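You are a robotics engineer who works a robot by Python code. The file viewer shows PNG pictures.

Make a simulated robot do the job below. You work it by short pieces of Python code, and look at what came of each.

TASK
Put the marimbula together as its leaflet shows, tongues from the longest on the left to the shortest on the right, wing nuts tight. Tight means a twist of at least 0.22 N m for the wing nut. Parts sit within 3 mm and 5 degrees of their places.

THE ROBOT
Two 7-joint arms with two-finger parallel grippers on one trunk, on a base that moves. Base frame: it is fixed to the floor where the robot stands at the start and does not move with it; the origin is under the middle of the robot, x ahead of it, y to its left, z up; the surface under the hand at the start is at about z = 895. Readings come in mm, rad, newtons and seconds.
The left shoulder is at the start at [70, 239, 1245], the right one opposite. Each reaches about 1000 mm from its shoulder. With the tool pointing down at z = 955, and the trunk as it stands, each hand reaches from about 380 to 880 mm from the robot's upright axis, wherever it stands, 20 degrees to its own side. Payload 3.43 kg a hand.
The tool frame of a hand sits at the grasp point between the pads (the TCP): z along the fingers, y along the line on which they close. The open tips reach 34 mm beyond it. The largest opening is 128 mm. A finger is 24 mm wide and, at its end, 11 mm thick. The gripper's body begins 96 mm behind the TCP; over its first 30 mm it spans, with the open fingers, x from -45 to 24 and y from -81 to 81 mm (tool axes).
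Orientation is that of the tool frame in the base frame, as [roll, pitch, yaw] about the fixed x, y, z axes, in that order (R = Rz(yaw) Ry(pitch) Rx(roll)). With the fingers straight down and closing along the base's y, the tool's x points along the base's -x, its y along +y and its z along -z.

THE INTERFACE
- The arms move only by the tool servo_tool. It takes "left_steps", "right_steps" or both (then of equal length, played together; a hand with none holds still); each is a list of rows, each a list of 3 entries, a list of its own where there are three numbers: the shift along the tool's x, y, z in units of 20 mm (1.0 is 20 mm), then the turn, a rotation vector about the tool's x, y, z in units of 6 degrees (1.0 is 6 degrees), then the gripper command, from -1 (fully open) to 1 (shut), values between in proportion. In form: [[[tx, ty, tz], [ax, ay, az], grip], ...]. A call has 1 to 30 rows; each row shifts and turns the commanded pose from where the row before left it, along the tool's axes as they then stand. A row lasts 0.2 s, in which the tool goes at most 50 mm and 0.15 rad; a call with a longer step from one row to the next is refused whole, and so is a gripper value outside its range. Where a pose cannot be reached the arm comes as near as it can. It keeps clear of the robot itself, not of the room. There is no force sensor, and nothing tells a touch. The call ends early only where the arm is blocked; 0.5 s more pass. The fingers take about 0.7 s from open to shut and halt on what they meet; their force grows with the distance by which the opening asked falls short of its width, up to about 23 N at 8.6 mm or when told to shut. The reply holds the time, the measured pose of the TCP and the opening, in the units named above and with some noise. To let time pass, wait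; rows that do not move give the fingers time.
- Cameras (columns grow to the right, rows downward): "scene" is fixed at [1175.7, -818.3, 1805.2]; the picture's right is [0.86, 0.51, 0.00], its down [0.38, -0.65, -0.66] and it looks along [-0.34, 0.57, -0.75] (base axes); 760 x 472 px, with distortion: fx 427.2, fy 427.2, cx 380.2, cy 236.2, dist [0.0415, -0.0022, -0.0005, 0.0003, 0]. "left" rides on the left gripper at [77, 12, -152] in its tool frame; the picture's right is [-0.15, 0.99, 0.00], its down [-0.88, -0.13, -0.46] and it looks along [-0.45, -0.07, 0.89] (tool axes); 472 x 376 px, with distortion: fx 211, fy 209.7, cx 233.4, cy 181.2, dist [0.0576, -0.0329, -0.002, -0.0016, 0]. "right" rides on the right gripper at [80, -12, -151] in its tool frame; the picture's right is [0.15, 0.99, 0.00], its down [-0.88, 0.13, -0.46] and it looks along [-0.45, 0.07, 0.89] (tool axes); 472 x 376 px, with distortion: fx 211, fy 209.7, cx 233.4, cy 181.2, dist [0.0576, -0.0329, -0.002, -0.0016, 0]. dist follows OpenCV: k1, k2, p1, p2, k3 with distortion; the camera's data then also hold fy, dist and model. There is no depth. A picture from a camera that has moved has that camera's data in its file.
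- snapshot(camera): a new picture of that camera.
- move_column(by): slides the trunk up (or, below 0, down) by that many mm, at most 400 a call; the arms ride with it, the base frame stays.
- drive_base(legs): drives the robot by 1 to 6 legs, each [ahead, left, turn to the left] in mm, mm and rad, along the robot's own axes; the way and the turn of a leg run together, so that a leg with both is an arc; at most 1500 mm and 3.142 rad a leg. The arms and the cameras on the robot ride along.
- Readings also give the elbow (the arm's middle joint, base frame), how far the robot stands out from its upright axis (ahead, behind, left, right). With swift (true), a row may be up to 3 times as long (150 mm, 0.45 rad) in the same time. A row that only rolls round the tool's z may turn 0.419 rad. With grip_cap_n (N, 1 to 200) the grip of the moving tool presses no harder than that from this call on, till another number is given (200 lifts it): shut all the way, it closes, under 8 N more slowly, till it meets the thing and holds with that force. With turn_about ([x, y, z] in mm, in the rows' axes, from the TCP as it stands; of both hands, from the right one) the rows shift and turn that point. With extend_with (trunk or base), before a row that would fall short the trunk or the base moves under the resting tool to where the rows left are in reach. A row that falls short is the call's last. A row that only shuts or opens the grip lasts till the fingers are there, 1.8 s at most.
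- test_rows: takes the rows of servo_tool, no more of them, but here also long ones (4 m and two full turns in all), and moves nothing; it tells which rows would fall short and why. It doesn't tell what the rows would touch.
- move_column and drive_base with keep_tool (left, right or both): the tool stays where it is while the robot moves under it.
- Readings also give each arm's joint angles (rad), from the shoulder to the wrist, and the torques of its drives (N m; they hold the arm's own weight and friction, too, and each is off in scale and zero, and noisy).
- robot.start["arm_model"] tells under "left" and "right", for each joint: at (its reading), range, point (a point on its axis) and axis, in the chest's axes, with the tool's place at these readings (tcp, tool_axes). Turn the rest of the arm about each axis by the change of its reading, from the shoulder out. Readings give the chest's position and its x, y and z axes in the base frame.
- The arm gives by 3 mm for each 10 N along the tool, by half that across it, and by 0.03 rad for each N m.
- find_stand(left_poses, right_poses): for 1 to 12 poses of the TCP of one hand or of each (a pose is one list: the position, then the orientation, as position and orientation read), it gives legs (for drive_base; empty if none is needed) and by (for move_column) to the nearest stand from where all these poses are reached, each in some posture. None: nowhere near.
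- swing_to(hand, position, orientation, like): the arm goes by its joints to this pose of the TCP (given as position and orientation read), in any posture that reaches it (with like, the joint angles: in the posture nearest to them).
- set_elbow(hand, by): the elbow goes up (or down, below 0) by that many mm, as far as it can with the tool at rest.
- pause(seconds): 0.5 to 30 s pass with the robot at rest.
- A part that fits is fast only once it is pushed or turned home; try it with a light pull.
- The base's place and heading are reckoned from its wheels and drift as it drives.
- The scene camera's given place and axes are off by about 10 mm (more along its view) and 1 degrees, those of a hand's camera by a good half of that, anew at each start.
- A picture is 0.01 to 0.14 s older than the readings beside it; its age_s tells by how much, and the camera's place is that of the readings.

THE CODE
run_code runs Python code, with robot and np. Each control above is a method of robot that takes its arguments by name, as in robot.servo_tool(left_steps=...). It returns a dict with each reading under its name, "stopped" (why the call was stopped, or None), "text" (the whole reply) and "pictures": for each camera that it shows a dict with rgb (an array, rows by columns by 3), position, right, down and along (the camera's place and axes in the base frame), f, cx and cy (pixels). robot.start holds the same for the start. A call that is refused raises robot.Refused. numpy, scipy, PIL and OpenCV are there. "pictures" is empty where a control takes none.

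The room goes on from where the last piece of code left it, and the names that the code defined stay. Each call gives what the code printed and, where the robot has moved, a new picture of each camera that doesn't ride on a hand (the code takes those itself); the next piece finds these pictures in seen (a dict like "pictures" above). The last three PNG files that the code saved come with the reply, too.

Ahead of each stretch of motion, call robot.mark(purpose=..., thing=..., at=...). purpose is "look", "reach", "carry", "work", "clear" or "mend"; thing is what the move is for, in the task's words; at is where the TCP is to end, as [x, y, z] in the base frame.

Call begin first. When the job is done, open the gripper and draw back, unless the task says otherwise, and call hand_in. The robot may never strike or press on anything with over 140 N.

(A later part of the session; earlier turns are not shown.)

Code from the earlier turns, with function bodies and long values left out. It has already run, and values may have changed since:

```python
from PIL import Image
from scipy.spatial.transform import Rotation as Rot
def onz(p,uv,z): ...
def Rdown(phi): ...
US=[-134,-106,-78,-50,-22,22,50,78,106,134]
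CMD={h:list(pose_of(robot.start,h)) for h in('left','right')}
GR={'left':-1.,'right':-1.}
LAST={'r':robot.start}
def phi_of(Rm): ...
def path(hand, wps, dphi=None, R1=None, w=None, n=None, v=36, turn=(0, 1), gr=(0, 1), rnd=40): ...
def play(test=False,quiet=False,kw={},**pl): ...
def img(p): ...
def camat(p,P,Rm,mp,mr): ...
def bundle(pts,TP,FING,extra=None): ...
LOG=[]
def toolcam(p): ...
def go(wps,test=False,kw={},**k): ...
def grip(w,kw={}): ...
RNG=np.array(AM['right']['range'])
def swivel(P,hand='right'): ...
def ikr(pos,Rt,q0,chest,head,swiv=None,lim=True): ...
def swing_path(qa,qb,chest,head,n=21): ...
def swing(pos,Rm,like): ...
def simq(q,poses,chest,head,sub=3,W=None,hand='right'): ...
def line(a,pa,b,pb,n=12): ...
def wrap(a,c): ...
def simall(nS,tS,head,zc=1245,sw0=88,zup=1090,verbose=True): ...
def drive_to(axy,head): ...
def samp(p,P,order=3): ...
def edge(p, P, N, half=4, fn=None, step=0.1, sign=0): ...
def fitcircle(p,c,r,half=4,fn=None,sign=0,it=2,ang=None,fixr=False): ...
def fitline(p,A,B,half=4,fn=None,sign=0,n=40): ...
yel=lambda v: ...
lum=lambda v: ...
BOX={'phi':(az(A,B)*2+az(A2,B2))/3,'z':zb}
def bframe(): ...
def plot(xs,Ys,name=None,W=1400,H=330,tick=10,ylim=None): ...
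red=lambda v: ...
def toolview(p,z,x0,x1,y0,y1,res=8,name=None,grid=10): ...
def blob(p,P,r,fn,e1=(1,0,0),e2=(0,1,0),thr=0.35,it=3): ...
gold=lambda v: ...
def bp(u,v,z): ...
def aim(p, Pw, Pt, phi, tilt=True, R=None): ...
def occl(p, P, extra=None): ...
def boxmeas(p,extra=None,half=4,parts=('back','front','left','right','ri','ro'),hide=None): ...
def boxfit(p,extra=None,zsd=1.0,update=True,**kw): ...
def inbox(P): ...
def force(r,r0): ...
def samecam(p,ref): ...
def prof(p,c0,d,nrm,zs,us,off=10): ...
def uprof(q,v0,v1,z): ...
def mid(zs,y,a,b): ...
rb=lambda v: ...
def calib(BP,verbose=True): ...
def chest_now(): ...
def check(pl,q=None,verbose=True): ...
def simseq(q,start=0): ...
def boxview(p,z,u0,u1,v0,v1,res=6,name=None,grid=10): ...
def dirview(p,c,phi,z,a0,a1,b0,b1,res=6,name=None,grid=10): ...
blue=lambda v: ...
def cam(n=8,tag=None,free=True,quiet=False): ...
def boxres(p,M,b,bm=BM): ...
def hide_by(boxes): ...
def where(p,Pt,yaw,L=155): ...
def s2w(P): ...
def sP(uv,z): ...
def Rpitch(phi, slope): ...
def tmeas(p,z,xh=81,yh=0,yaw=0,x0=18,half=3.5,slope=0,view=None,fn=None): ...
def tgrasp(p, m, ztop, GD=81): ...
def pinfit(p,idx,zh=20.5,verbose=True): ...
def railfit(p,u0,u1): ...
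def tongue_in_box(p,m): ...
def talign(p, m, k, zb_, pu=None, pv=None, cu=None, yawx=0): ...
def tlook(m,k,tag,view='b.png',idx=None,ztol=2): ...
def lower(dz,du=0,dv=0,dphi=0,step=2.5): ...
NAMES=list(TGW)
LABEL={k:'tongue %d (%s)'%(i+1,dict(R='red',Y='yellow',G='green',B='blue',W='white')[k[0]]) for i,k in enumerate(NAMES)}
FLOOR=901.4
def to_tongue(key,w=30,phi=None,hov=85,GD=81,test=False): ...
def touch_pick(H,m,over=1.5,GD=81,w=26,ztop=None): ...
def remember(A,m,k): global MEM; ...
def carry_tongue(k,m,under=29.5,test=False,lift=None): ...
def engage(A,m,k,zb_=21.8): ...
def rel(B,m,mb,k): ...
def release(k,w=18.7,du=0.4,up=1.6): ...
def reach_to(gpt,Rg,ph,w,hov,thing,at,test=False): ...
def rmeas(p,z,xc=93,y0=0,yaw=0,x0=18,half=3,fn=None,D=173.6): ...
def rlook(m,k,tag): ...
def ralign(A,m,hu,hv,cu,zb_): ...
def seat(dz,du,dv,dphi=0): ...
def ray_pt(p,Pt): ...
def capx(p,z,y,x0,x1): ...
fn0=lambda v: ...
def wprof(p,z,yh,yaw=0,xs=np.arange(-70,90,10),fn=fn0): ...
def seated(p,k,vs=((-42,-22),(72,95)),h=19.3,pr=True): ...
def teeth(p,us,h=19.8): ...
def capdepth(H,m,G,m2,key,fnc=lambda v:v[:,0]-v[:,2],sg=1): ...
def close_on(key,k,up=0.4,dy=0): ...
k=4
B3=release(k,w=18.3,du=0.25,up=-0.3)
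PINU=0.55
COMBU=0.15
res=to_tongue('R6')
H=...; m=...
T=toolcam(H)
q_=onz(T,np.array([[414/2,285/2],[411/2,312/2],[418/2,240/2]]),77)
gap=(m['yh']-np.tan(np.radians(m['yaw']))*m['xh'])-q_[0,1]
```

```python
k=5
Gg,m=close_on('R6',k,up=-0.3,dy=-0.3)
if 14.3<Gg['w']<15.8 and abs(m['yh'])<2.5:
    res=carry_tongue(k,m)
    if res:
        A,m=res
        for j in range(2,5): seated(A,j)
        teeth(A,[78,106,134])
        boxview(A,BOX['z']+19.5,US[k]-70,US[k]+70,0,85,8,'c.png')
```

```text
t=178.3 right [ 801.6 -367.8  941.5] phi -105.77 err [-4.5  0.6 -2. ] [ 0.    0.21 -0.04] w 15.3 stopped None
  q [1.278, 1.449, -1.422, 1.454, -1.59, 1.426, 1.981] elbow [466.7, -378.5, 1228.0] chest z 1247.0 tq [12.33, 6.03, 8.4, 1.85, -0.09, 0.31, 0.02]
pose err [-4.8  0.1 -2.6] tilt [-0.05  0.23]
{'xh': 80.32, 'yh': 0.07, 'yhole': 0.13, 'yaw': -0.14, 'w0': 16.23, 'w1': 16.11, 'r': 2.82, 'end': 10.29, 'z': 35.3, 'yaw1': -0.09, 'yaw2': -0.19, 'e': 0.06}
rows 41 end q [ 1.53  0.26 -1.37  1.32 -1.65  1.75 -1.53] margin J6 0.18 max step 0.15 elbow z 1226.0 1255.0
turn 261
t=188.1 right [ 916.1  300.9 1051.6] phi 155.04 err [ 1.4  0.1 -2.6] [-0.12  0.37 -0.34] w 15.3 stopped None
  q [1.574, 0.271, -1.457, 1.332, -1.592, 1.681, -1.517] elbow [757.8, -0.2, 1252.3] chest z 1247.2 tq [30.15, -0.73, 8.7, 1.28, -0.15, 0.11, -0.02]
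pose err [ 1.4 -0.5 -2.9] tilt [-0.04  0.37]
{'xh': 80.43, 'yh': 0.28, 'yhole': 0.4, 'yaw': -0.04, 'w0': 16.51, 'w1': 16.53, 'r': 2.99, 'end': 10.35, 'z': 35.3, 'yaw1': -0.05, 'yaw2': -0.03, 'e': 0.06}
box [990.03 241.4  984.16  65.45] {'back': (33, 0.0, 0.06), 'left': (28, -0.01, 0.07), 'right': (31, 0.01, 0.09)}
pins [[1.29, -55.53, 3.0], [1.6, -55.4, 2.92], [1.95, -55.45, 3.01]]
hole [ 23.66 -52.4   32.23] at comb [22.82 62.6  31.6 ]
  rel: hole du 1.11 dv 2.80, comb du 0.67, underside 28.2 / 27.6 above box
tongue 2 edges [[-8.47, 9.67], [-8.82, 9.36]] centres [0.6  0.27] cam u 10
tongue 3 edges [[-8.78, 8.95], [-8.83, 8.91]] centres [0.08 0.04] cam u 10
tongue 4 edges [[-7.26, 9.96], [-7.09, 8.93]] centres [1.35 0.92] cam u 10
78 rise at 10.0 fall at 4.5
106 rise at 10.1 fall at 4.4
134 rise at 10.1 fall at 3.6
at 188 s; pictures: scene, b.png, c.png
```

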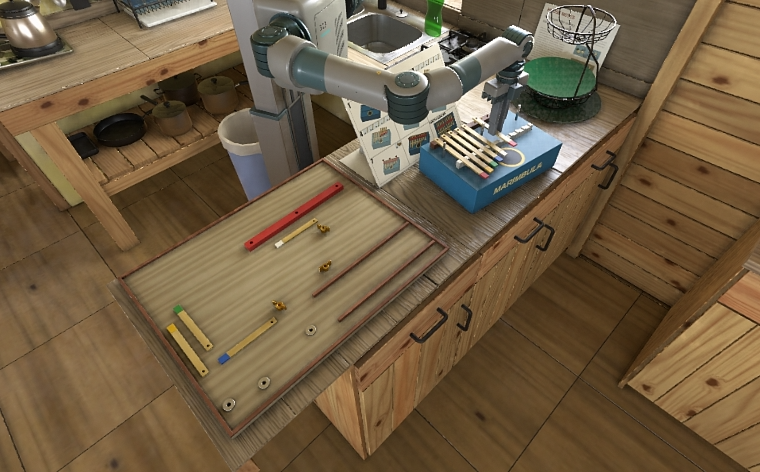

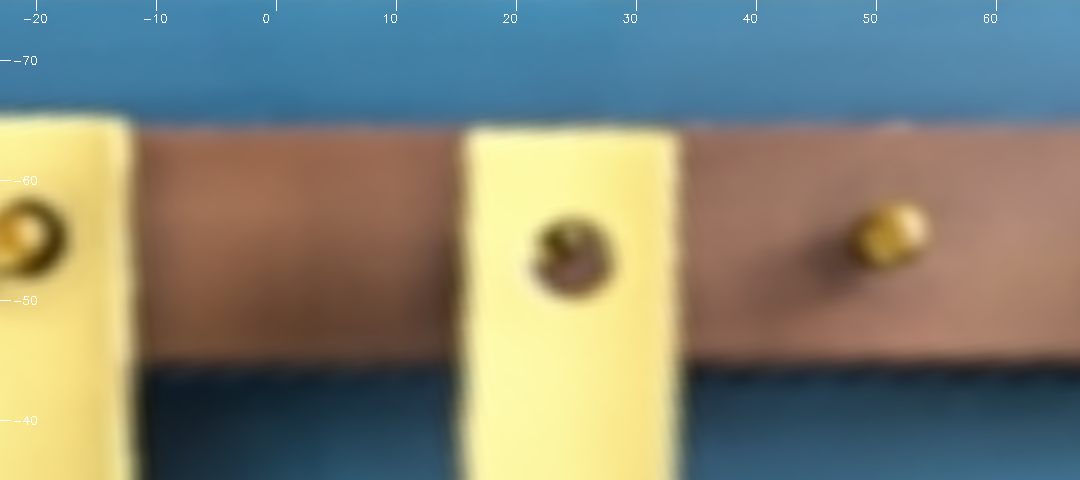

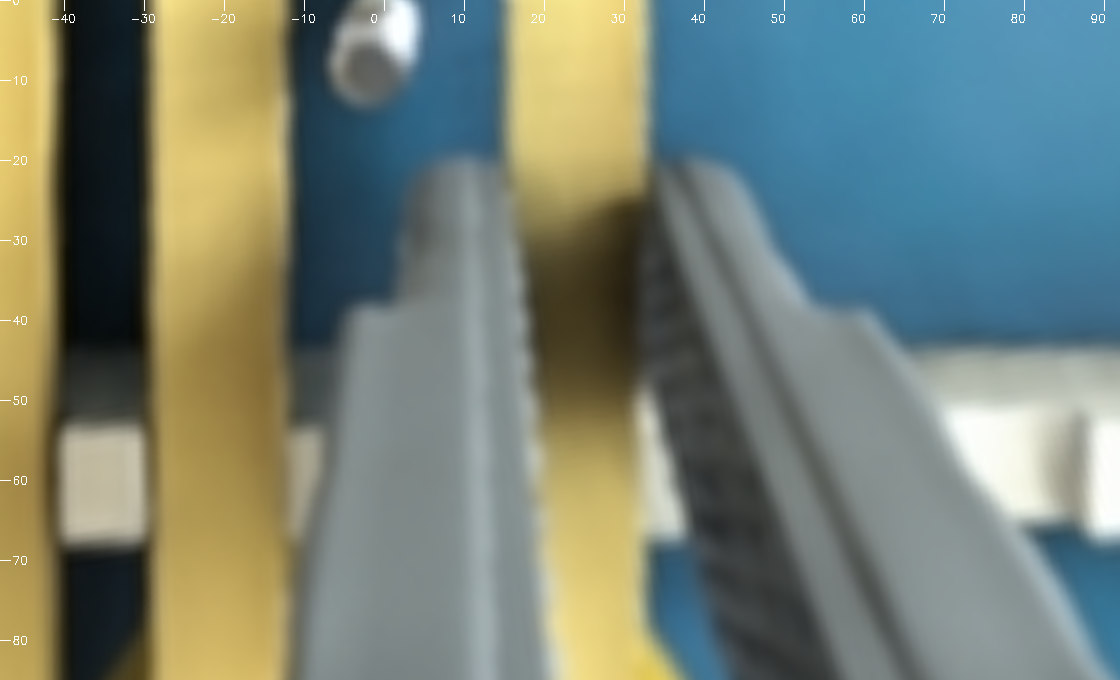

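```python
def offs(p):
    b=p['box']; ph=np.radians(b[3]); eu_=np.array([np.cos(ph),np.sin(ph),0]); ev_=np.array([np.sin(ph),-np.cos(ph),0]); o=b[:3]-120*ev_
    Pe,Re=p['tool']; Pc,Rc_=p['cmd']; pt=np.array([0,0,37.])
    X=Pe+Re@pt-o; a=np.array([X@eu_,X@ev_,X[2]])
    ph0=np.radians(65.44); eu0=np.array([np.cos(ph0),np.sin(ph0),0]); ev0=np.array([np.sin(ph0),-np.cos(ph0),0]); o0=np.array([991,242.3,984.])-120*ev0
    Y=Pc+Rc_@pt-o0; c=np.array([Y@eu0,Y@ev0,Y[2]])
    return a,a-c,(phi_of(Re)-b[3])-(phi_of(Rc_)-65.44)
for i,p in enumerate(LOG):
    if 'box' in p and i>=29 and phi_of(p['tool'][1])>100:
        a,d,dp=offs(p); print(i,p['tag'],a.round(1),d.round(2),round(dp,2))
```

```text
29 R1 over [-135.5   25.3   24.3] [-0.63 -1.87 -2.73] -0.21
30 R1 aligned [-135.2   26.7   22.3] [-0.8  -2.3  -3.21] -0.1
31 R1 seated [-136.    27.1   10.6] [-1.86 -2.12 -2.01] -0.14
32 R1 released [-137.    27.4    9.6] [-2.86 -1.87 -1.95] -0.14
37 Y2 over [-108.3   27.2   32.6] [-2.62 -1.15 -1.86] -0.43
38 Y2 engaged [-106.4   26.8   23.2] [-1.86 -0.55 -2.57] -0.53
39 Y2 seated [-107.1   25.8   17.7] [-1.83 -1.26 -0.63] -0.48
40 released [-107.1   26.6   31.2] [-2.27 -0.43 -2.7 ] -0.43
56 B4 over [-49.8  27.2  33.3] [-0.72 -0.93  0.07] -0.05
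57 B4 engaged [-51.   27.4  23.1] [-0.86 -0.61 -1.18] -0.1
58 B4 seated [-50.9  27.4  23. ] [-0.79 -0.32  4.9 ] -0.12
60 B4 seated [-50.3  27.5  18.5] [-0.97 -0.24  0.07] -0.17
61 released [-49.6  27.8  30.7] [-0.98  0.04 -1.92] -0.22
62 after B4 [-49.6  27.8  30.7] [-0.99  0.04 -1.92] -0.21
66 W5 over [-20.2  26.5  29.7] [ 0.92 -0.92 -1.87] -0.28
67 W5 engaged [-22.6  26.8  24.3] [-0.11 -0.36 -1.94] -0.45
68 W5 engaged [-21.7  26.4  23. ] [-0.16 -0.36 -2.23] -0.47
69 W5 seated [-21.8  26.3  18.2] [-0.47 -0.51 -1.31] -0.46
70 released [-20.9  25.2  30.5] [ 0.15 -1.56 -2.69] 0.03
74 R6 over [22.7 28.  30.1] [ 1.21  1.75 -3.1 ] -0.4
at 188 s; pictures: none, as the robot has not moved
```

```python
def engage2(A,m,k,zb_=22.6,bu=0.5,bv=0,cu=0,hu=0):
    eu,ev=bframe()
    pos,Rm=talign(A,m,k,zb_,pu=PINU+hu,cu=COMBU+cu); pos=pos+bu*eu+bv*ev; p0=CMD['right'][0]; print('corr u,v,z',np.round([(pos-p0)@eu,(pos-p0)@ev,(pos-p0)[2]],2),round(phi_of(Rm)-phi_of(CMD['right'][1]),2))
    zs_=[p0[2]-0.5,p0[2]-1.5]+list(np.linspace(p0[2]-1.5,pos[2],3)[1:]); r0=LAST['r']
    r=play(right=([(np.r_[pos[:2],z],Rm) for z in zs_],[1.]*len(zs_))); print('F',force(r,r0))
    B,mb=tlook(m,k,NAMES[k]+' engaged'); mm,Hh,E=rel(B,m,mb,k); a,d,dp=offs(B); print('offs',d.round(2),round(dp,2))
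    boxview(B,BOX['z']+19.5,US[k]-50,US[k]+30,0,75,10,'c.png')
    return B,Hh,E
PINU=0.8; PINV=-55.45; COMBU=0.5
B,Hh,E=engage2(A,m,k,zb_=22.3,bu=0.3,bv=0.9)
```

```text
corr u,v,z [-0.18 -2.15 -5.93] 0.27
t=189.2 right [ 914.8  302.5 1044.3] phi 154.81 err [ 2.1  0.9 -4. ] [-0.04  0.4  -0.84] w 15.3 stopped None
  q [1.566, 0.272, -1.461, 1.344, -1.597, 1.676, -1.504] elbow [758.3, -3.5, 1249.1] chest z 1247.2 tq [30.54, -0.84, 8.93, 2.06, -0.16, 0.11, 0.11]
F [ 1.4  0.1 -1.1]
pose err [ 1.3 -0.  -3.9] tilt [0.01 0.39]
{'xh': 80.53, 'yh': 0.25, 'yhole': 0.35, 'yaw': -0.09, 'w0': 16.5, 'w1': 16.59, 'r': 3.04, 'end': 10.14, 'z': 35.3, 'yaw1': -0.12, 'yaw2': -0.05, 'e': 0.06}
box [991.16 242.02 982.88  65.39] {'back': (35, 0.0, 0.07), 'left': (24, -0.0, 0.09), 'right': (30, -0.01, 0.11)}
pins [[1.29, -55.45, 2.87], [1.61, -55.21, 2.92], [1.88, -55.42, 3.04]]
hole [ 22.81 -55.75  26.71] at comb [21.98 59.25 25.98]
  rel: hole du 0.01 dv -0.30, comb du -0.52, underside 22.7 / 22.0 above box
hole [ 22.81 -55.54  26.7 ] at comb [21.98 59.46 25.98]
offs [ 0.5   0.65 -2.75] -0.71
at 189 s; pictures: scene, b.png, c.png
```

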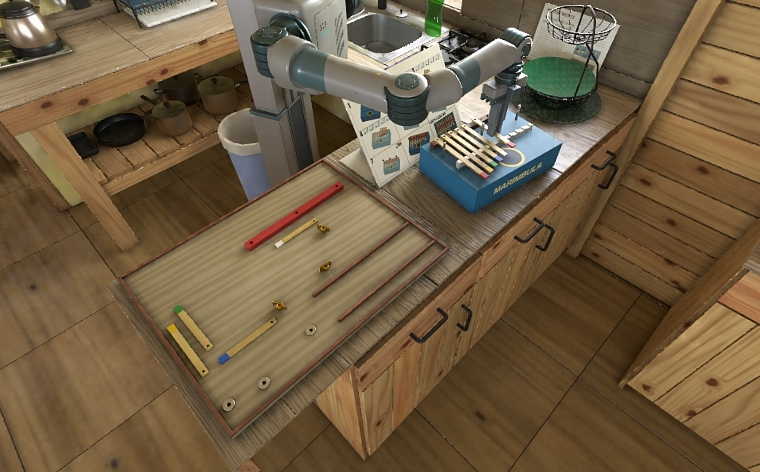

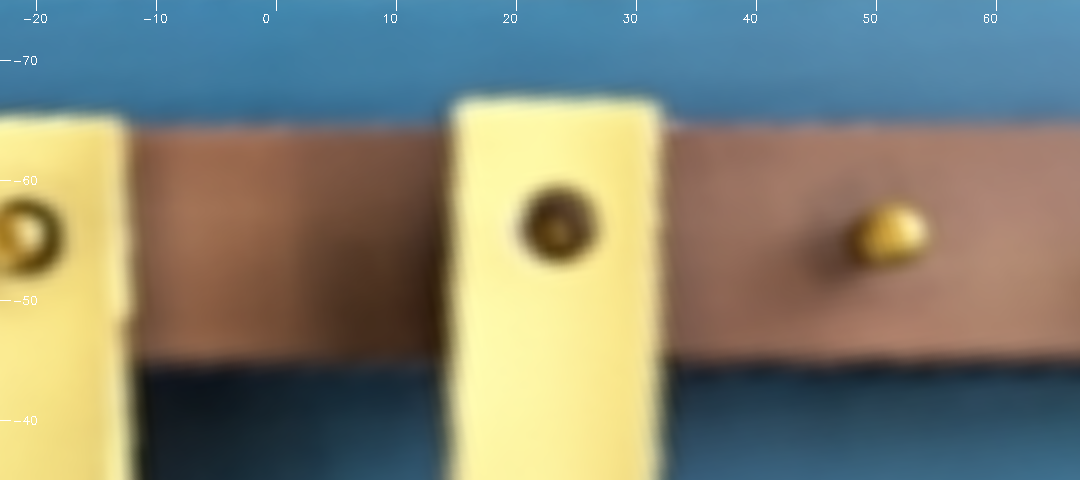

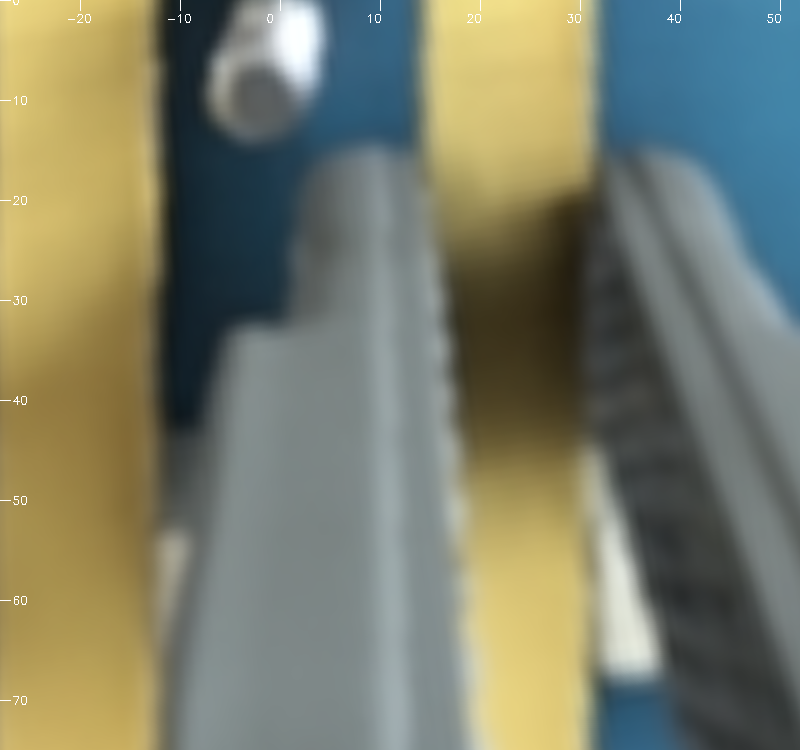

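```python
seat(7.3,0.25,0.2)
B2,m3=tlook(m,k,'R6 seated'); a,d,dp=offs(B2); print(d.round(2),dp)
boxview(B2,BOX['z']+19.5,US[k]-50,US[k]+30,0,75,10,'c.png');
```

```text
t=190.4 right [ 913.8  300.3 1040.4] phi 154.93 err [ 0.9 -1.4 -0.6] [-0.11  0.11 -0.72] w 15.3 stopped None
  q [1.559, 0.274, -1.466, 1.346, -1.606, 1.665, -1.506] elbow [758.8, -1.1, 1244.6] chest z 1247.3 tq [27.88, -1.13, 7.44, 1.91, 0.02, 0.05, -0.06]
F [-0.1 -0.4  4.4]
pose err [ 0.9 -2.  -1.3] tilt [-0.07  0.15]
{'xh': 80.22, 'yh': 0.25, 'yhole': -0.32, 'yaw': -0.07, 'w0': 16.54, 'w1': 16.54, 'r': 3.52, 'end': 10.44, 'z': 35.3, 'yaw1': -0.07, 'yaw2': -0.07, 'e': 0.07}
box [990.44 239.9  984.78  65.41] {'back': (32, 0.0, 0.05), 'left': (19, 0.01, 0.19), 'right': (29, 0.0, 0.14)}
pins [[1.6, -55.31, 2.95], [1.86, -55.38, 2.88], [2.04, -55.45, 3.05]]
hole [ 23.45 -54.83  19.75] at comb [22.55 60.16 19.53]
  rel: hole du 0.65 dv 0.62, comb du 0.05, underside 15.8 / 15.5 above box
[ 0.87  1.07 -2.05] -0.7317890504897377
at 190 s; pictures: scene, b.png, c.png
```

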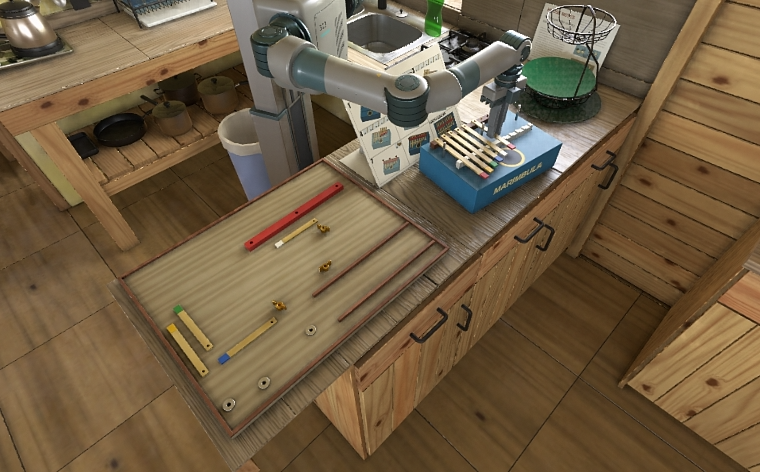

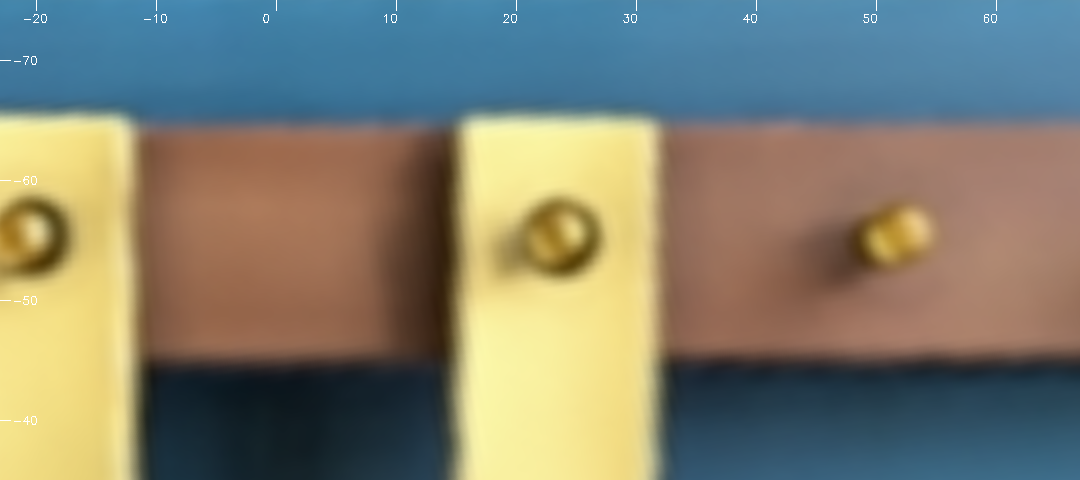

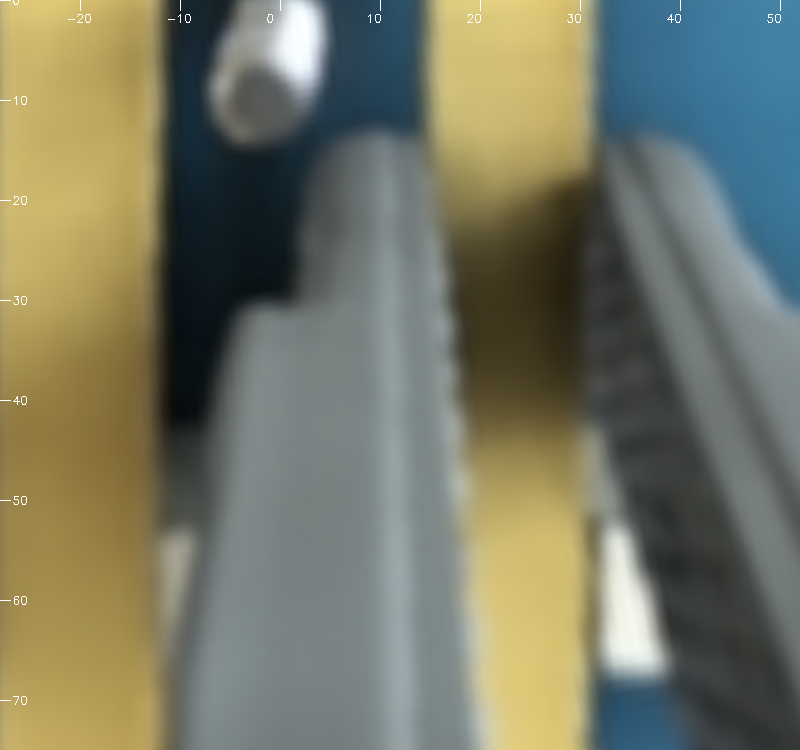

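```python
B3=release(k,w=22,du=-0.2,up=0.6)
for j in range(3,6): seated(B3,j)
pinfit(B3,[6,7,8]); teeth(B3,[78,106,134])
to_tongue('Y7',test=True)
```

```text
t=192.4 right [ 916.   301.7 1050.6] phi 155.39 err [ 3.1  0.2 -5. ] [-0.03  0.01 -0.27] w 22.1 stopped None
  q [1.576, 0.272, -1.457, 1.34, -1.592, 1.682, -1.515] elbow [761.4, -3.0, 1253.8] chest z 1247.2 tq [30.61, -1.23, 8.9, 1.13, -0.07, 0.28, -0.02]
pose err [ 2.3 -0.4 -4. ] tilt [-0.05  0.07]
box [991.51 241.93 983.21  65.45] {'back': (35, 0.0, 0.08), 'left': (29, -0.01, 0.18), 'right': (30, -0.01, 0.14), 'ro': (7, 0.04, 0.07)}
tongue 3 edges [[-8.76, 9.11], [-9.13, 8.57]] centres [ 0.17 -0.28] cam u 9
tongue 4 edges [[-7.27, 9.88], [-7.35, 9.2]] centres [1.3  0.93] cam u 9
tongue 5 edges [[-7.33, 9.53], [-7.83, 8.0]] centres [1.1  0.08] cam u 9
pins [[1.32, -55.29, 2.93], [1.49, -55.2, 2.82], [2.19, -55.51, 3.14]]
78 rise at 9.7 fall at 5.7
106 rise at 9.8 fall at 4.8
134 rise at 9.8 fall at 3.4
rows 32 end q [ 1.5   1.78 -1.59  0.86 -1.5   1.51 -0.5 ] margin J6 0.25 max step 0.16 elbow z 1245.0 1272.0
not moved
at 192 s; pictures: scene, c.png
```

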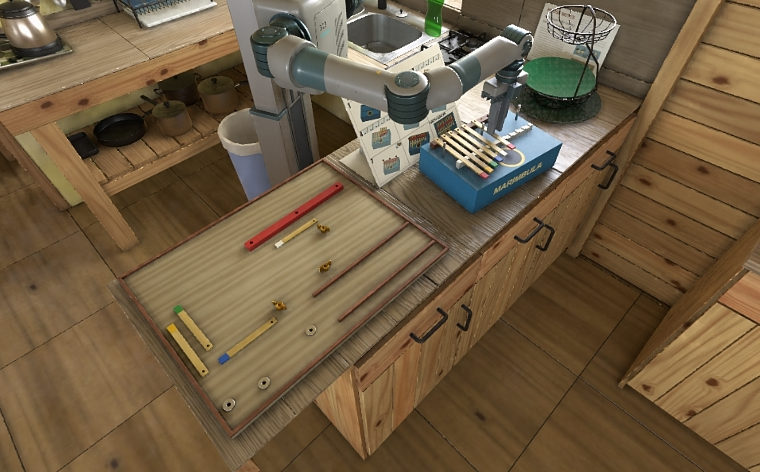

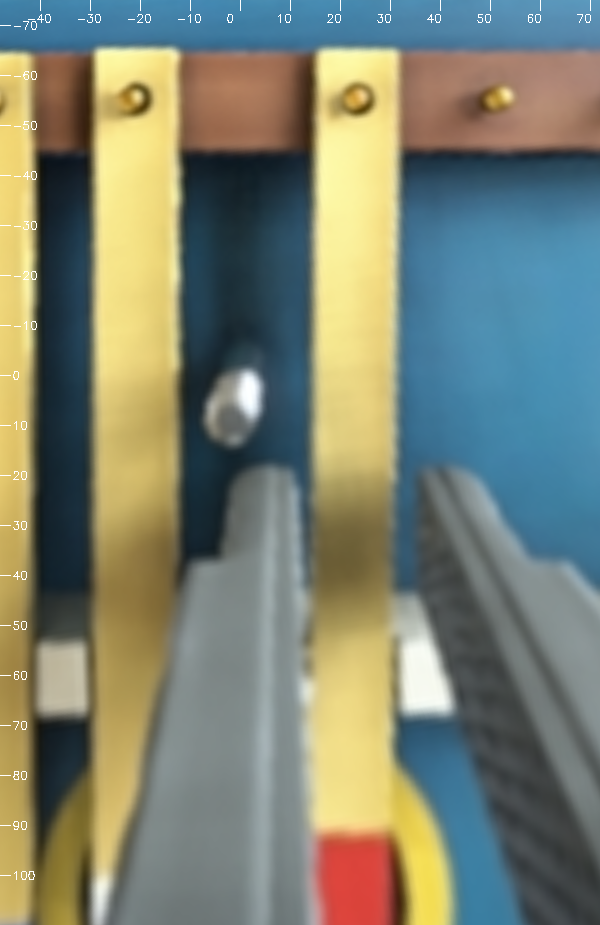

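```python
remember(B2,m3|{'xh':m['xh']},k)
res=to_tongue('Y7')
if res:
    H,m=res
    Image.fromarray(np.clip(H['rgb'],0,255).astype('uint8')).resize((944,752),Image.LANCZOS).save('b.png')
    Image.fromarray(toolview(H,m['z'],-90,110,-70,70,6)).save('c.png')
```

```text
mem {'P': array([829.973, 314.679, 985.898]), 'phi': np.float64(156.02232179958605), 'eu': array([0.416, 0.909, 0.   ])}
rows 32 end q [ 1.5   1.78 -1.59  0.86 -1.5   1.51 -0.5 ] margin J6 0.25 max step 0.16 elbow z 1245.0 1272.0
t=200.5 right [ 540.8 -657.1  991.4] phi -16.79 err [-6.4  3.2 -1.2] [ 0.22  0.23 -0.5 ] w 29.6 stopped None
  q [1.463, 1.801, -1.588, 0.911, -1.477, 1.494, -0.471] elbow [318.2, -401.0, 1252.5] chest z 1246.2 tq [-1.13, 1.88, 6.75, 0.91, -0.21, 0.08, 0.02]
pose err [-7.1  2.9 -1.7] tilt [0.15 0.27]
{'xh': 88.06, 'yh': 0.13, 'yhole': 0.15, 'yaw': -0.64, 'w0': 16.83, 'w1': 16.69, 'r': 2.74, 'end': 10.1, 'z': 84.82, 'yaw1': -0.6, 'yaw2': -0.68, 'e': 0.07}
at 201 s; pictures: scene, a.png, b.png, c.png
```

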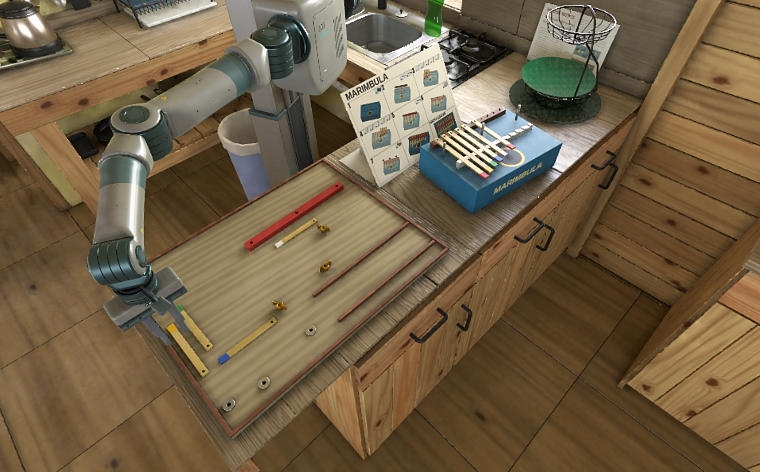

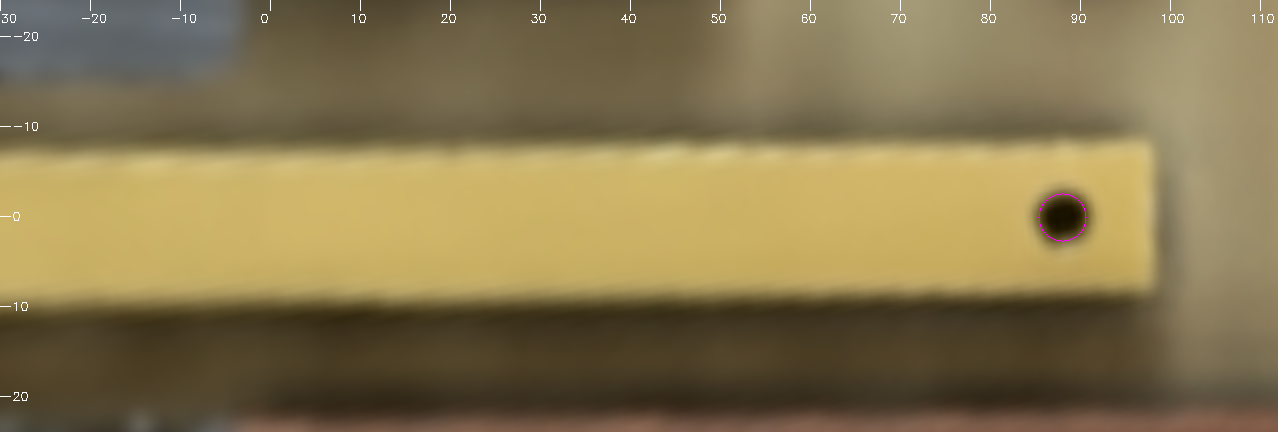

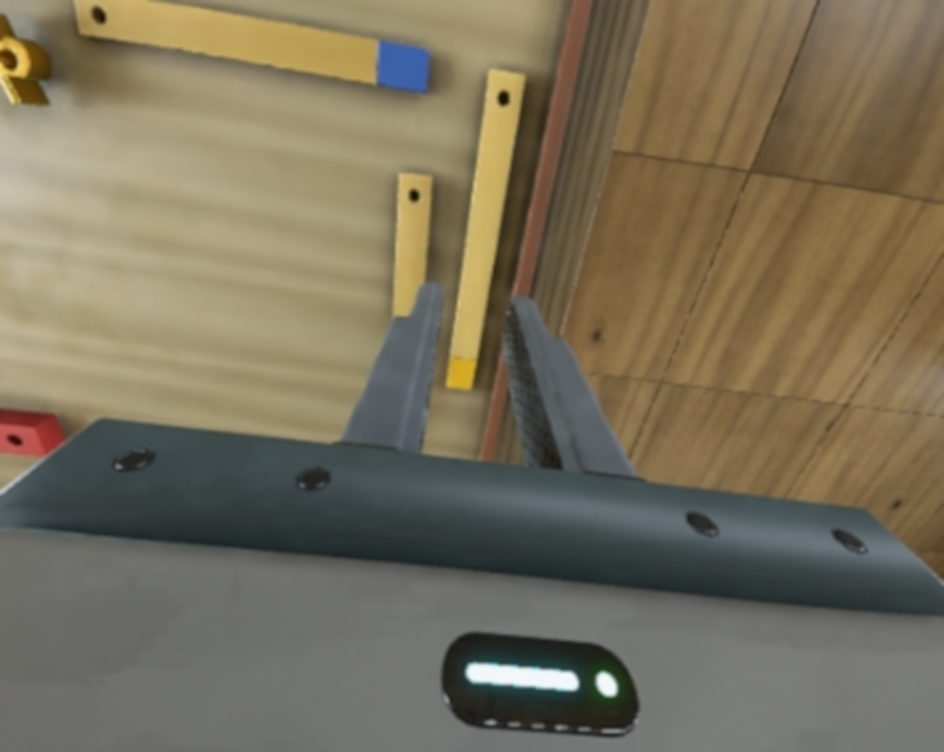

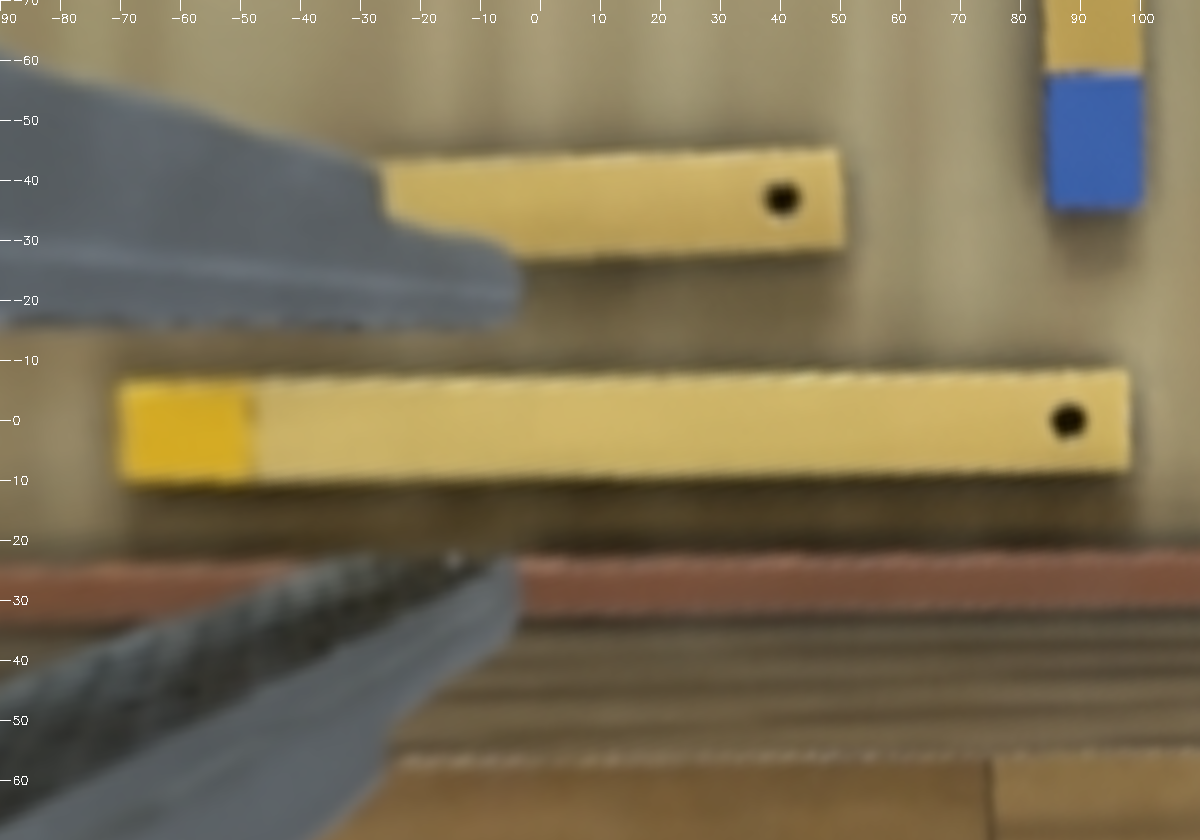

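```python
print([(i,p['tag']) for i,p in enumerate(LOG)][-18:])
p=[q for q in LOG if q['tag']=='W5 gripped'][0]
zf=39.5
Image.fromarray(toolview(p,zf,-40,90,70,140,9)).save('a.png')
T=toolcam(p); ys=np.arange(80,135,.25)
pr=np.mean([samp(T,np.c_[np.full_like(ys,x),ys,np.full_like(ys,zf)]) for x in np.arange(40,60,2.)],0)
for y,v in zip(ys[::4],pr[::4]): print(y,v.round(0),end='; ')
print()
T=toolcam(H); ys=np.arange(0,40,.25)
pr=np.mean([samp(T,np.c_[np.full_like(ys,x),ys-0.011*(x-15),np.full_like(ys,84.8)]) for x in np.arange(5,30,1.)],0)
for y,v in zip(ys[::2],pr[::2]): print(y,v.round(0),end='; ')
```

```text
[(61, 'released'), (62, 'after B4'), (63, 'W5 hover'), (64, 'pre'), (65, 'W5 gripped'), (66, 'W5 over'), (67, 'W5 engaged'), (68, 'W5 engaged'), (69, 'W5 seated'), (70, 'released'), (71, 'R6 hover'), (72, 'pre'), (73, 'R6 gripped'), (74, 'R6 over'), (75, 'R6 engaged'), (76, 'R6 seated'), (77, 'released'), (78, 'Y7 hover')]
80.0 [165. 154. 117.]; 81.0 [163. 151. 115.]; 82.0 [161. 149. 112.]; 83.0 [159. 146. 109.]; 84.0 [157. 144. 107.]; 85.0 [156. 143. 106.]; 86.0 [156. 143. 106.]; 87.0 [157. 143. 106.]; 88.0 [157. 144. 107.]; 89.0 [158. 144. 107.]; 90.0 [158. 145. 108.]; 91.0 [158. 145. 109.]; 92.0 [158. 145. 109.]; 93.0 [157. 145. 109.]; 94.0 [155. 143. 108.]; 95.0 [153. 141. 107.]; 96.0 [150. 138. 106.]; 97.0 [147. 136. 104.]; 98.0 [145. 134. 103.]; 99.0 [142. 131. 101.]; 100.0 [139. 128.  99.]; 101.0 [136. 125.  96.]; 102.0 [132. 121.  94.]; 103.0 [127. 117.  91.]; 104.0 [120. 111.  86.]; 105.0 [112. 104.  82.]; 106.0 [105.  98.  77.]; 107.0 [98. 89. 71.]; 108.0 [85. 72. 55.]; 109.0 [71. 53. 36.]; 110.0 [69. 46. 29.]; 111.0 [74. 48. 30.]; 112.0 [89. 57. 38.]; 113.0 [112.  76.  54.]; 114.0 [132.  92.  69.]; 115.0 [141.  99.  75.]; 116.0 [143. 100.  76.]; 117.0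 [143. 100.  76.]; 118.0 [142. 100.  77.]; 119.0 [140. 101.  78.]; 120.0 [134. 101.  80.]; 121.0 [120.  96.  76.]; 122.0 [107.  92.  72.]; 123.0 [104.  92.  72.]; 124.0 [105.  94.  74.]; 125.0 [107.  96.  75.]; 126.0 [110.  99.  77.]; 127.0 [114. 102.  79.]; 128.0 [118. 105.  81.]; 129.0 [120. 106.  82.]; 130.0 [121. 108.  83.]; 131.0 [123. 109.  84.]; 132.0 [125. 111.  85.]; 133.0 [126. 112.  86.]; 134.0 [128. 113.  87.]; 
0.0 [206. 181. 104.]; 0.5 [206. 181. 104.]; 1.0 [206. 180. 104.]; 1.5 [205. 180. 104.]; 2.0 [205. 180. 103.]; 2.5 [205. 179. 103.]; 3.0 [204. 179. 102.]; 3.5 [203. 178. 102.]; 4.0 [203. 177. 101.]; 4.5 [202. 176. 101.]; 5.0 [200. 175. 100.]; 5.5 [199. 174.  99.]; 6.0 [198. 174.  99.]; 6.5 [197. 173.  99.]; 7.0 [195. 172. 100.]; 7.5 [192. 169. 101.]; 8.0 [184. 163.  99.]; 8.5 [170. 150.  92.]; 9.0 [148. 130.  79.]; 9.5 [121. 106.  62.]; 10.0 [95. 81. 44.]; 10.5 [74. 62. 31.]; 11.0 [63. 51. 25.]; 11.5 [59. 49. 25.]; 12.0 [61. 50. 28.]; 12.5 [64. 53. 31.]; 13.0 [66. 55. 33.]; 13.5 [69. 57. 34.]; 14.0 [71. 59. 35.]; 14.5 [73. 61. 36.]; 15.0 [75. 62. 37.]; 15.5 [77. 63. 38.]; 16.0 [78. 64. 38.]; 16.5 [77. 64. 38.]; 17.0 [75. 62. 37.]; 17.5 [73. 60. 36.]; 18.0 [69. 57. 35.]; 18.5 [65. 54. 33.]; 19.0 [62. 51. 31.]; 19.5 [59. 49. 30.]; 20.0 [56. 46. 29.]; 20.5 [55. 45. 28.]; 21.0 [57. 45. 29.]; 21.5 [62. 48. 32.]; 22.0 [72. 55. 39.]; 22.5 [86. 66. 49.]; 23.0 [101.  77.  60.]; 23.5 [114.  86.  68.]; 24.0 [124.  92.  74.]; 24.5 [128.  94.  74.]; 25.0 [128.  92.  72.]; 25.5 [125.  88.  67.]; 26.0 [122.  84.  63.]; 26.5 [120.  81.  60.]; 27.0 [118.  80.  58.]; 27.5 [118.  79.  58.]; 28.0 [117.  78.  57.]; 28.5 [116.  78.  57.]; 29.0 [116.  78.  58.]; 29.5 [115.  78.  59.]; 30.0 [114.  79.  60.]; 30.5 [113.  80.  62.]; 31.0 [110.  80.  63.]; 31.5 [105.  78.  62.];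 32.0 [97. 74. 59.]; 32.5 [87. 68. 53.]; 33.0 [78. 62. 48.]; 33.5 [72. 59. 45.]; 34.0 [70. 59. 45.]; 34.5 [73. 63. 48.]; 35.0 [78. 68. 52.]; 35.5 [84. 74. 57.]; 36.0 [89. 79. 61.]; 36.5 [93. 83. 63.]; 37.0 [96. 85. 65.]; 37.5 [97. 86. 65.]; 38.0 [97. 86. 64.]; 38.5 [96. 85. 63.]; 39.0 [95. 83. 62.]; 39.5 [94. 83. 61.];
at 201 s; pictures: a.png
```

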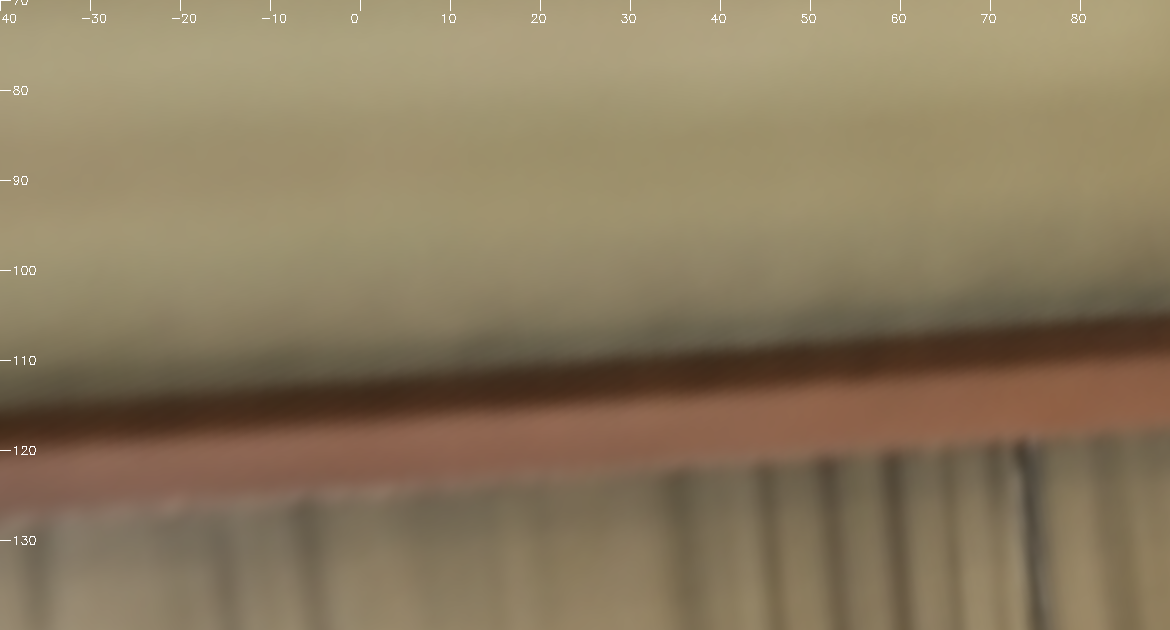

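```python
def tgrasp2(p,m,ztop,yoff=0,GD=81):
    Pe,Re=p['tool']; Rs=Re@Rot.from_rotvec([0,0,np.radians(m['yaw'])]).as_matrix(); Rs=Rdown(phi_of(Rs))
    return aim(p,Pe+Re@[m['xh'],m['yh'],m['z']],[GD,yoff,ztop],None,R=Rs)
pos,Rm=tgrasp2(H,m,47.5,2.0); r0=LAST['r']
pl=path('right',[pos+[0,0,18],pos],R1=Rm,v=14,w=22,turn=(0,0.6),gr=(0,0.6),rnd=10); check(pl)
r=play(right=pl); print(force(r,r0))
G=cam(12,tag='Y7 above'); Pe,Re=G['tool']; zt=Pe[2]-(FLOOR+4.2); m2=tmeas(G,zt,81,2,x0=25,view='a.png')
print('tongue y at finger %.2f, right edge %.2f, finger inner %.2f'%(m2['yh']-np.tan(np.radians(m2['yaw']))*m2['xh'],m2['yh']-np.tan(np.radians(m2['yaw']))*m2['xh']+8,G['w']/2))
Image.fromarray(toolview(G,zt,-20,40,-35,40,14)).save('c.png')
```

```text
rows 4 end q [ 1.47  1.75 -1.72  0.85 -1.39  1.39 -0.52] margin J6 0.53 max step 0.05 elbow z 1244.0 1249.0
t=201.7 right [ 545.1 -658.1  952.9] phi -16.27 err [-8.7  3.1 -1.9] [ 0.04  0.42 -0.62] w 21.4 stopped None
  q [1.452, 1.77, -1.721, 0.881, -1.384, 1.379, -0.494] elbow [332.1, -404.1, 1248.4] chest z 1246.2 tq [-0.83, 3.21, 6.51, 0.6, -0.05, 0.05, 0.09]
[ 1.4 -0.3 -1.8]
pose err [-8.8  1.6 -2. ] tilt [-0.13  0.15]
{'xh': 81.21, 'yh': 0.4, 'yhole': 0.38, 'yaw': -0.17, 'w0': 16.78, 'w1': 16.6, 'r': 2.75, 'end': 10.02, 'z': 47.24, 'yaw1': -0.09, 'yaw2': -0.25, 'e': 0.06}
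tongue y at finger 0.63, right edge 8.63, finger inner 10.70
at 202 s; pictures: scene, a.png, c.png
```

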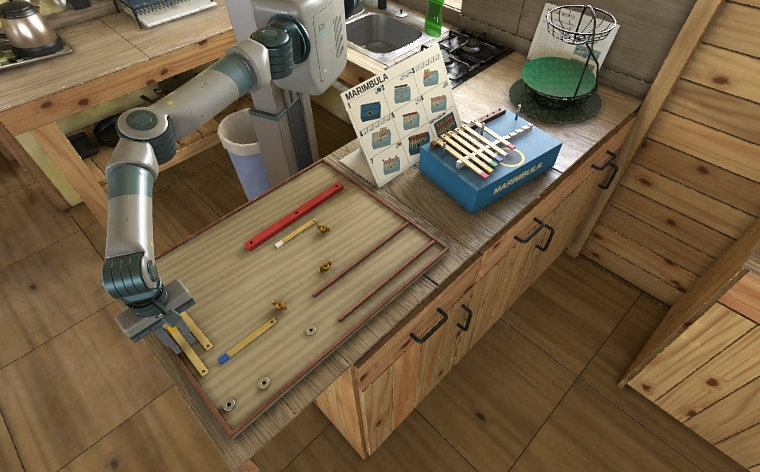

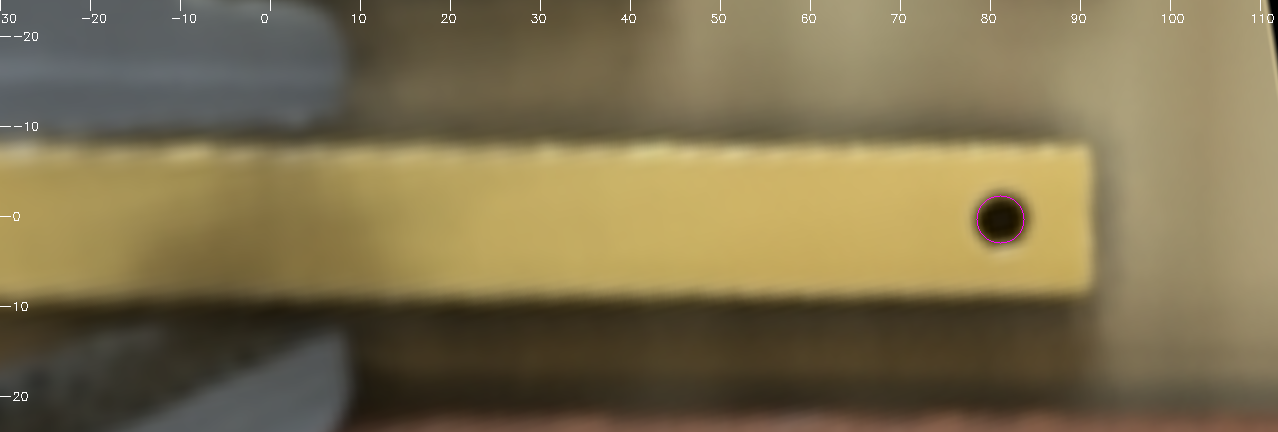

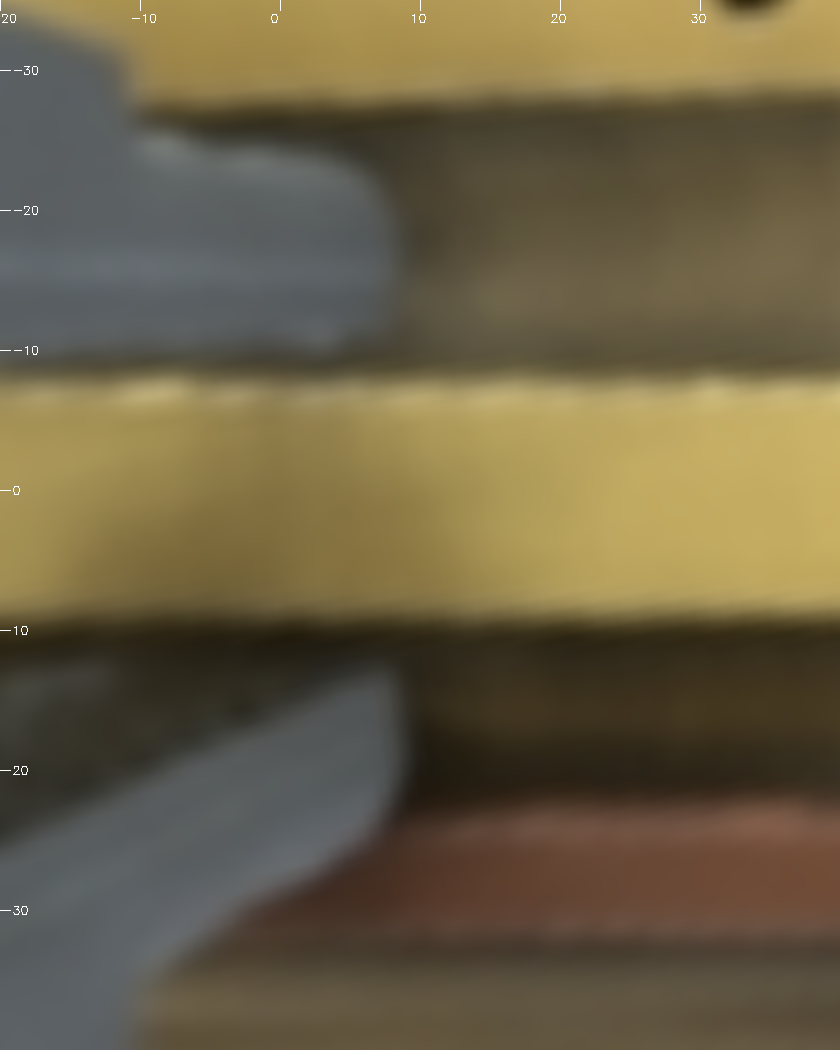

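```python
p0,R0_=CMD['right']; r0=LAST['r']; p1=p0-1.45*R0_[:,1]+0.3*R0_[:,0]
r=play(right=([(p1-[0,0,z],R0_) for z in(0.5,2,6,10,12,13)],[GR['right']]*6)); print(force(r,r0))
G=cam(12,tag='pre'); m2=tmeas(G,35.3,81,2,x0=25,view='a.png'); print(G['tool'][0])
capdepth(H,m,G,m2,'Y7',fnc=lambda v:v[:,2])
```

```text
t=203.1 right [ 547.4 -656.6  945.1] phi -16.44 err [-7.1  3.2  3.3] [-0.39  0.37 -0.8 ] w 21.9 stopped None
  q [1.445, 1.768, -1.752, 0.888, -1.361, 1.346, -0.49] elbow [335.8, -398.6, 1247.8] chest z 1246.7 tq [-2.49, 2.01, 3.69, 0.56, 0.03, 0.53, -0.01]
[ 0.1  0.5 10.9]
pose err [-7.8  2.4  3.5] tilt [-0.51  0.02]
{'xh': 80.71, 'yh': 2.59, 'yhole': 2.61, 'yaw': -0.25, 'w0': 16.42, 'w1': 16.24, 'r': 2.77, 'end': 9.86, 'z': 35.3, 'yaw1': -0.17, 'yaw2': -0.34, 'e': 0.08}
[ 546.647 -657.418  945.321]
hole-cap 135.82 133.55 depth err 15.6
at 203 s; pictures: scene, a.png
```

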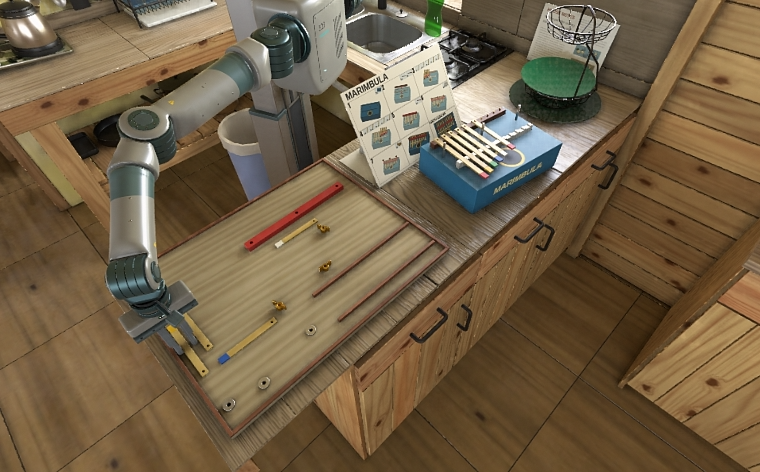

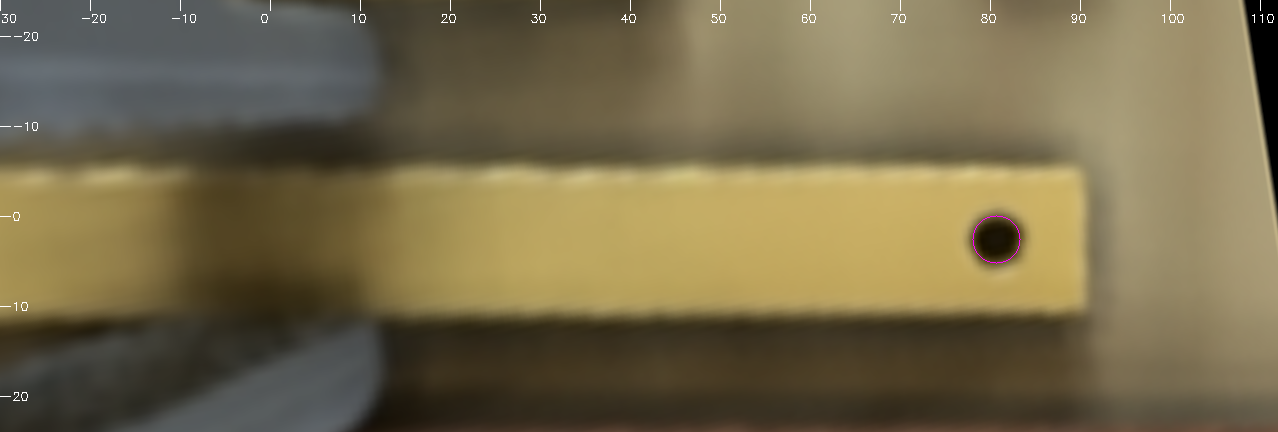

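```python
p0,R0_=CMD['right']; p1=p0+0.8*R0_[:,1]
robot.mark(purpose='mend',thing=LABEL['Y7'],at=[float(x) for x in p1])
r=play(right=([(p0+[0,0,5],R0_),(p1+[0,0,7],R0_),(p1+[0,0,7],R0_),(p1+[0,0,4.5],R0_),(p1+[0,0,2],R0_),(p1+[0,0,0.3],R0_)],[GR['right']]*6)); print(force(r,r0))
G=cam(12,tag='pre'); m2=tmeas(G,35.3,81,2,x0=25,view='a.png'); print(G['tool'][0])
capdepth(H,m,G,m2,'Y7',fnc=lambda v:v[:,2])
```

```text
t=204.5 right [ 546.5 -658.4  940.2] phi -16.33 err [-7.8  2.2 -1.9] [-0.01  0.26 -0.68] w 21.7 stopped None
  q [1.438, 1.763, -1.761, 0.88, -1.347, 1.34, -0.497] elbow [335.8, -403.6, 1249.4] chest z 1246.8 tq [-0.48, 1.73, 5.54, -0.17, -0.2, 0.26, -0.12]
[-1.3  2.2  4.5]
pose err [-7.6  1.6 -1.1] tilt [-0.18  0.02]
{'xh': 80.87, 'yh': 1.91, 'yhole': 1.95, 'yaw': -0.14, 'w0': 16.75, 'w1': 16.66, 'r': 2.89, 'end': 10.04, 'z': 35.3, 'yaw1': -0.1, 'yaw2': -0.18, 'e': 0.06}
[ 546.706 -659.04   941.014]
hole-cap 135.82 136.62 depth err -4.9
at 205 s; pictures: scene, a.png
```

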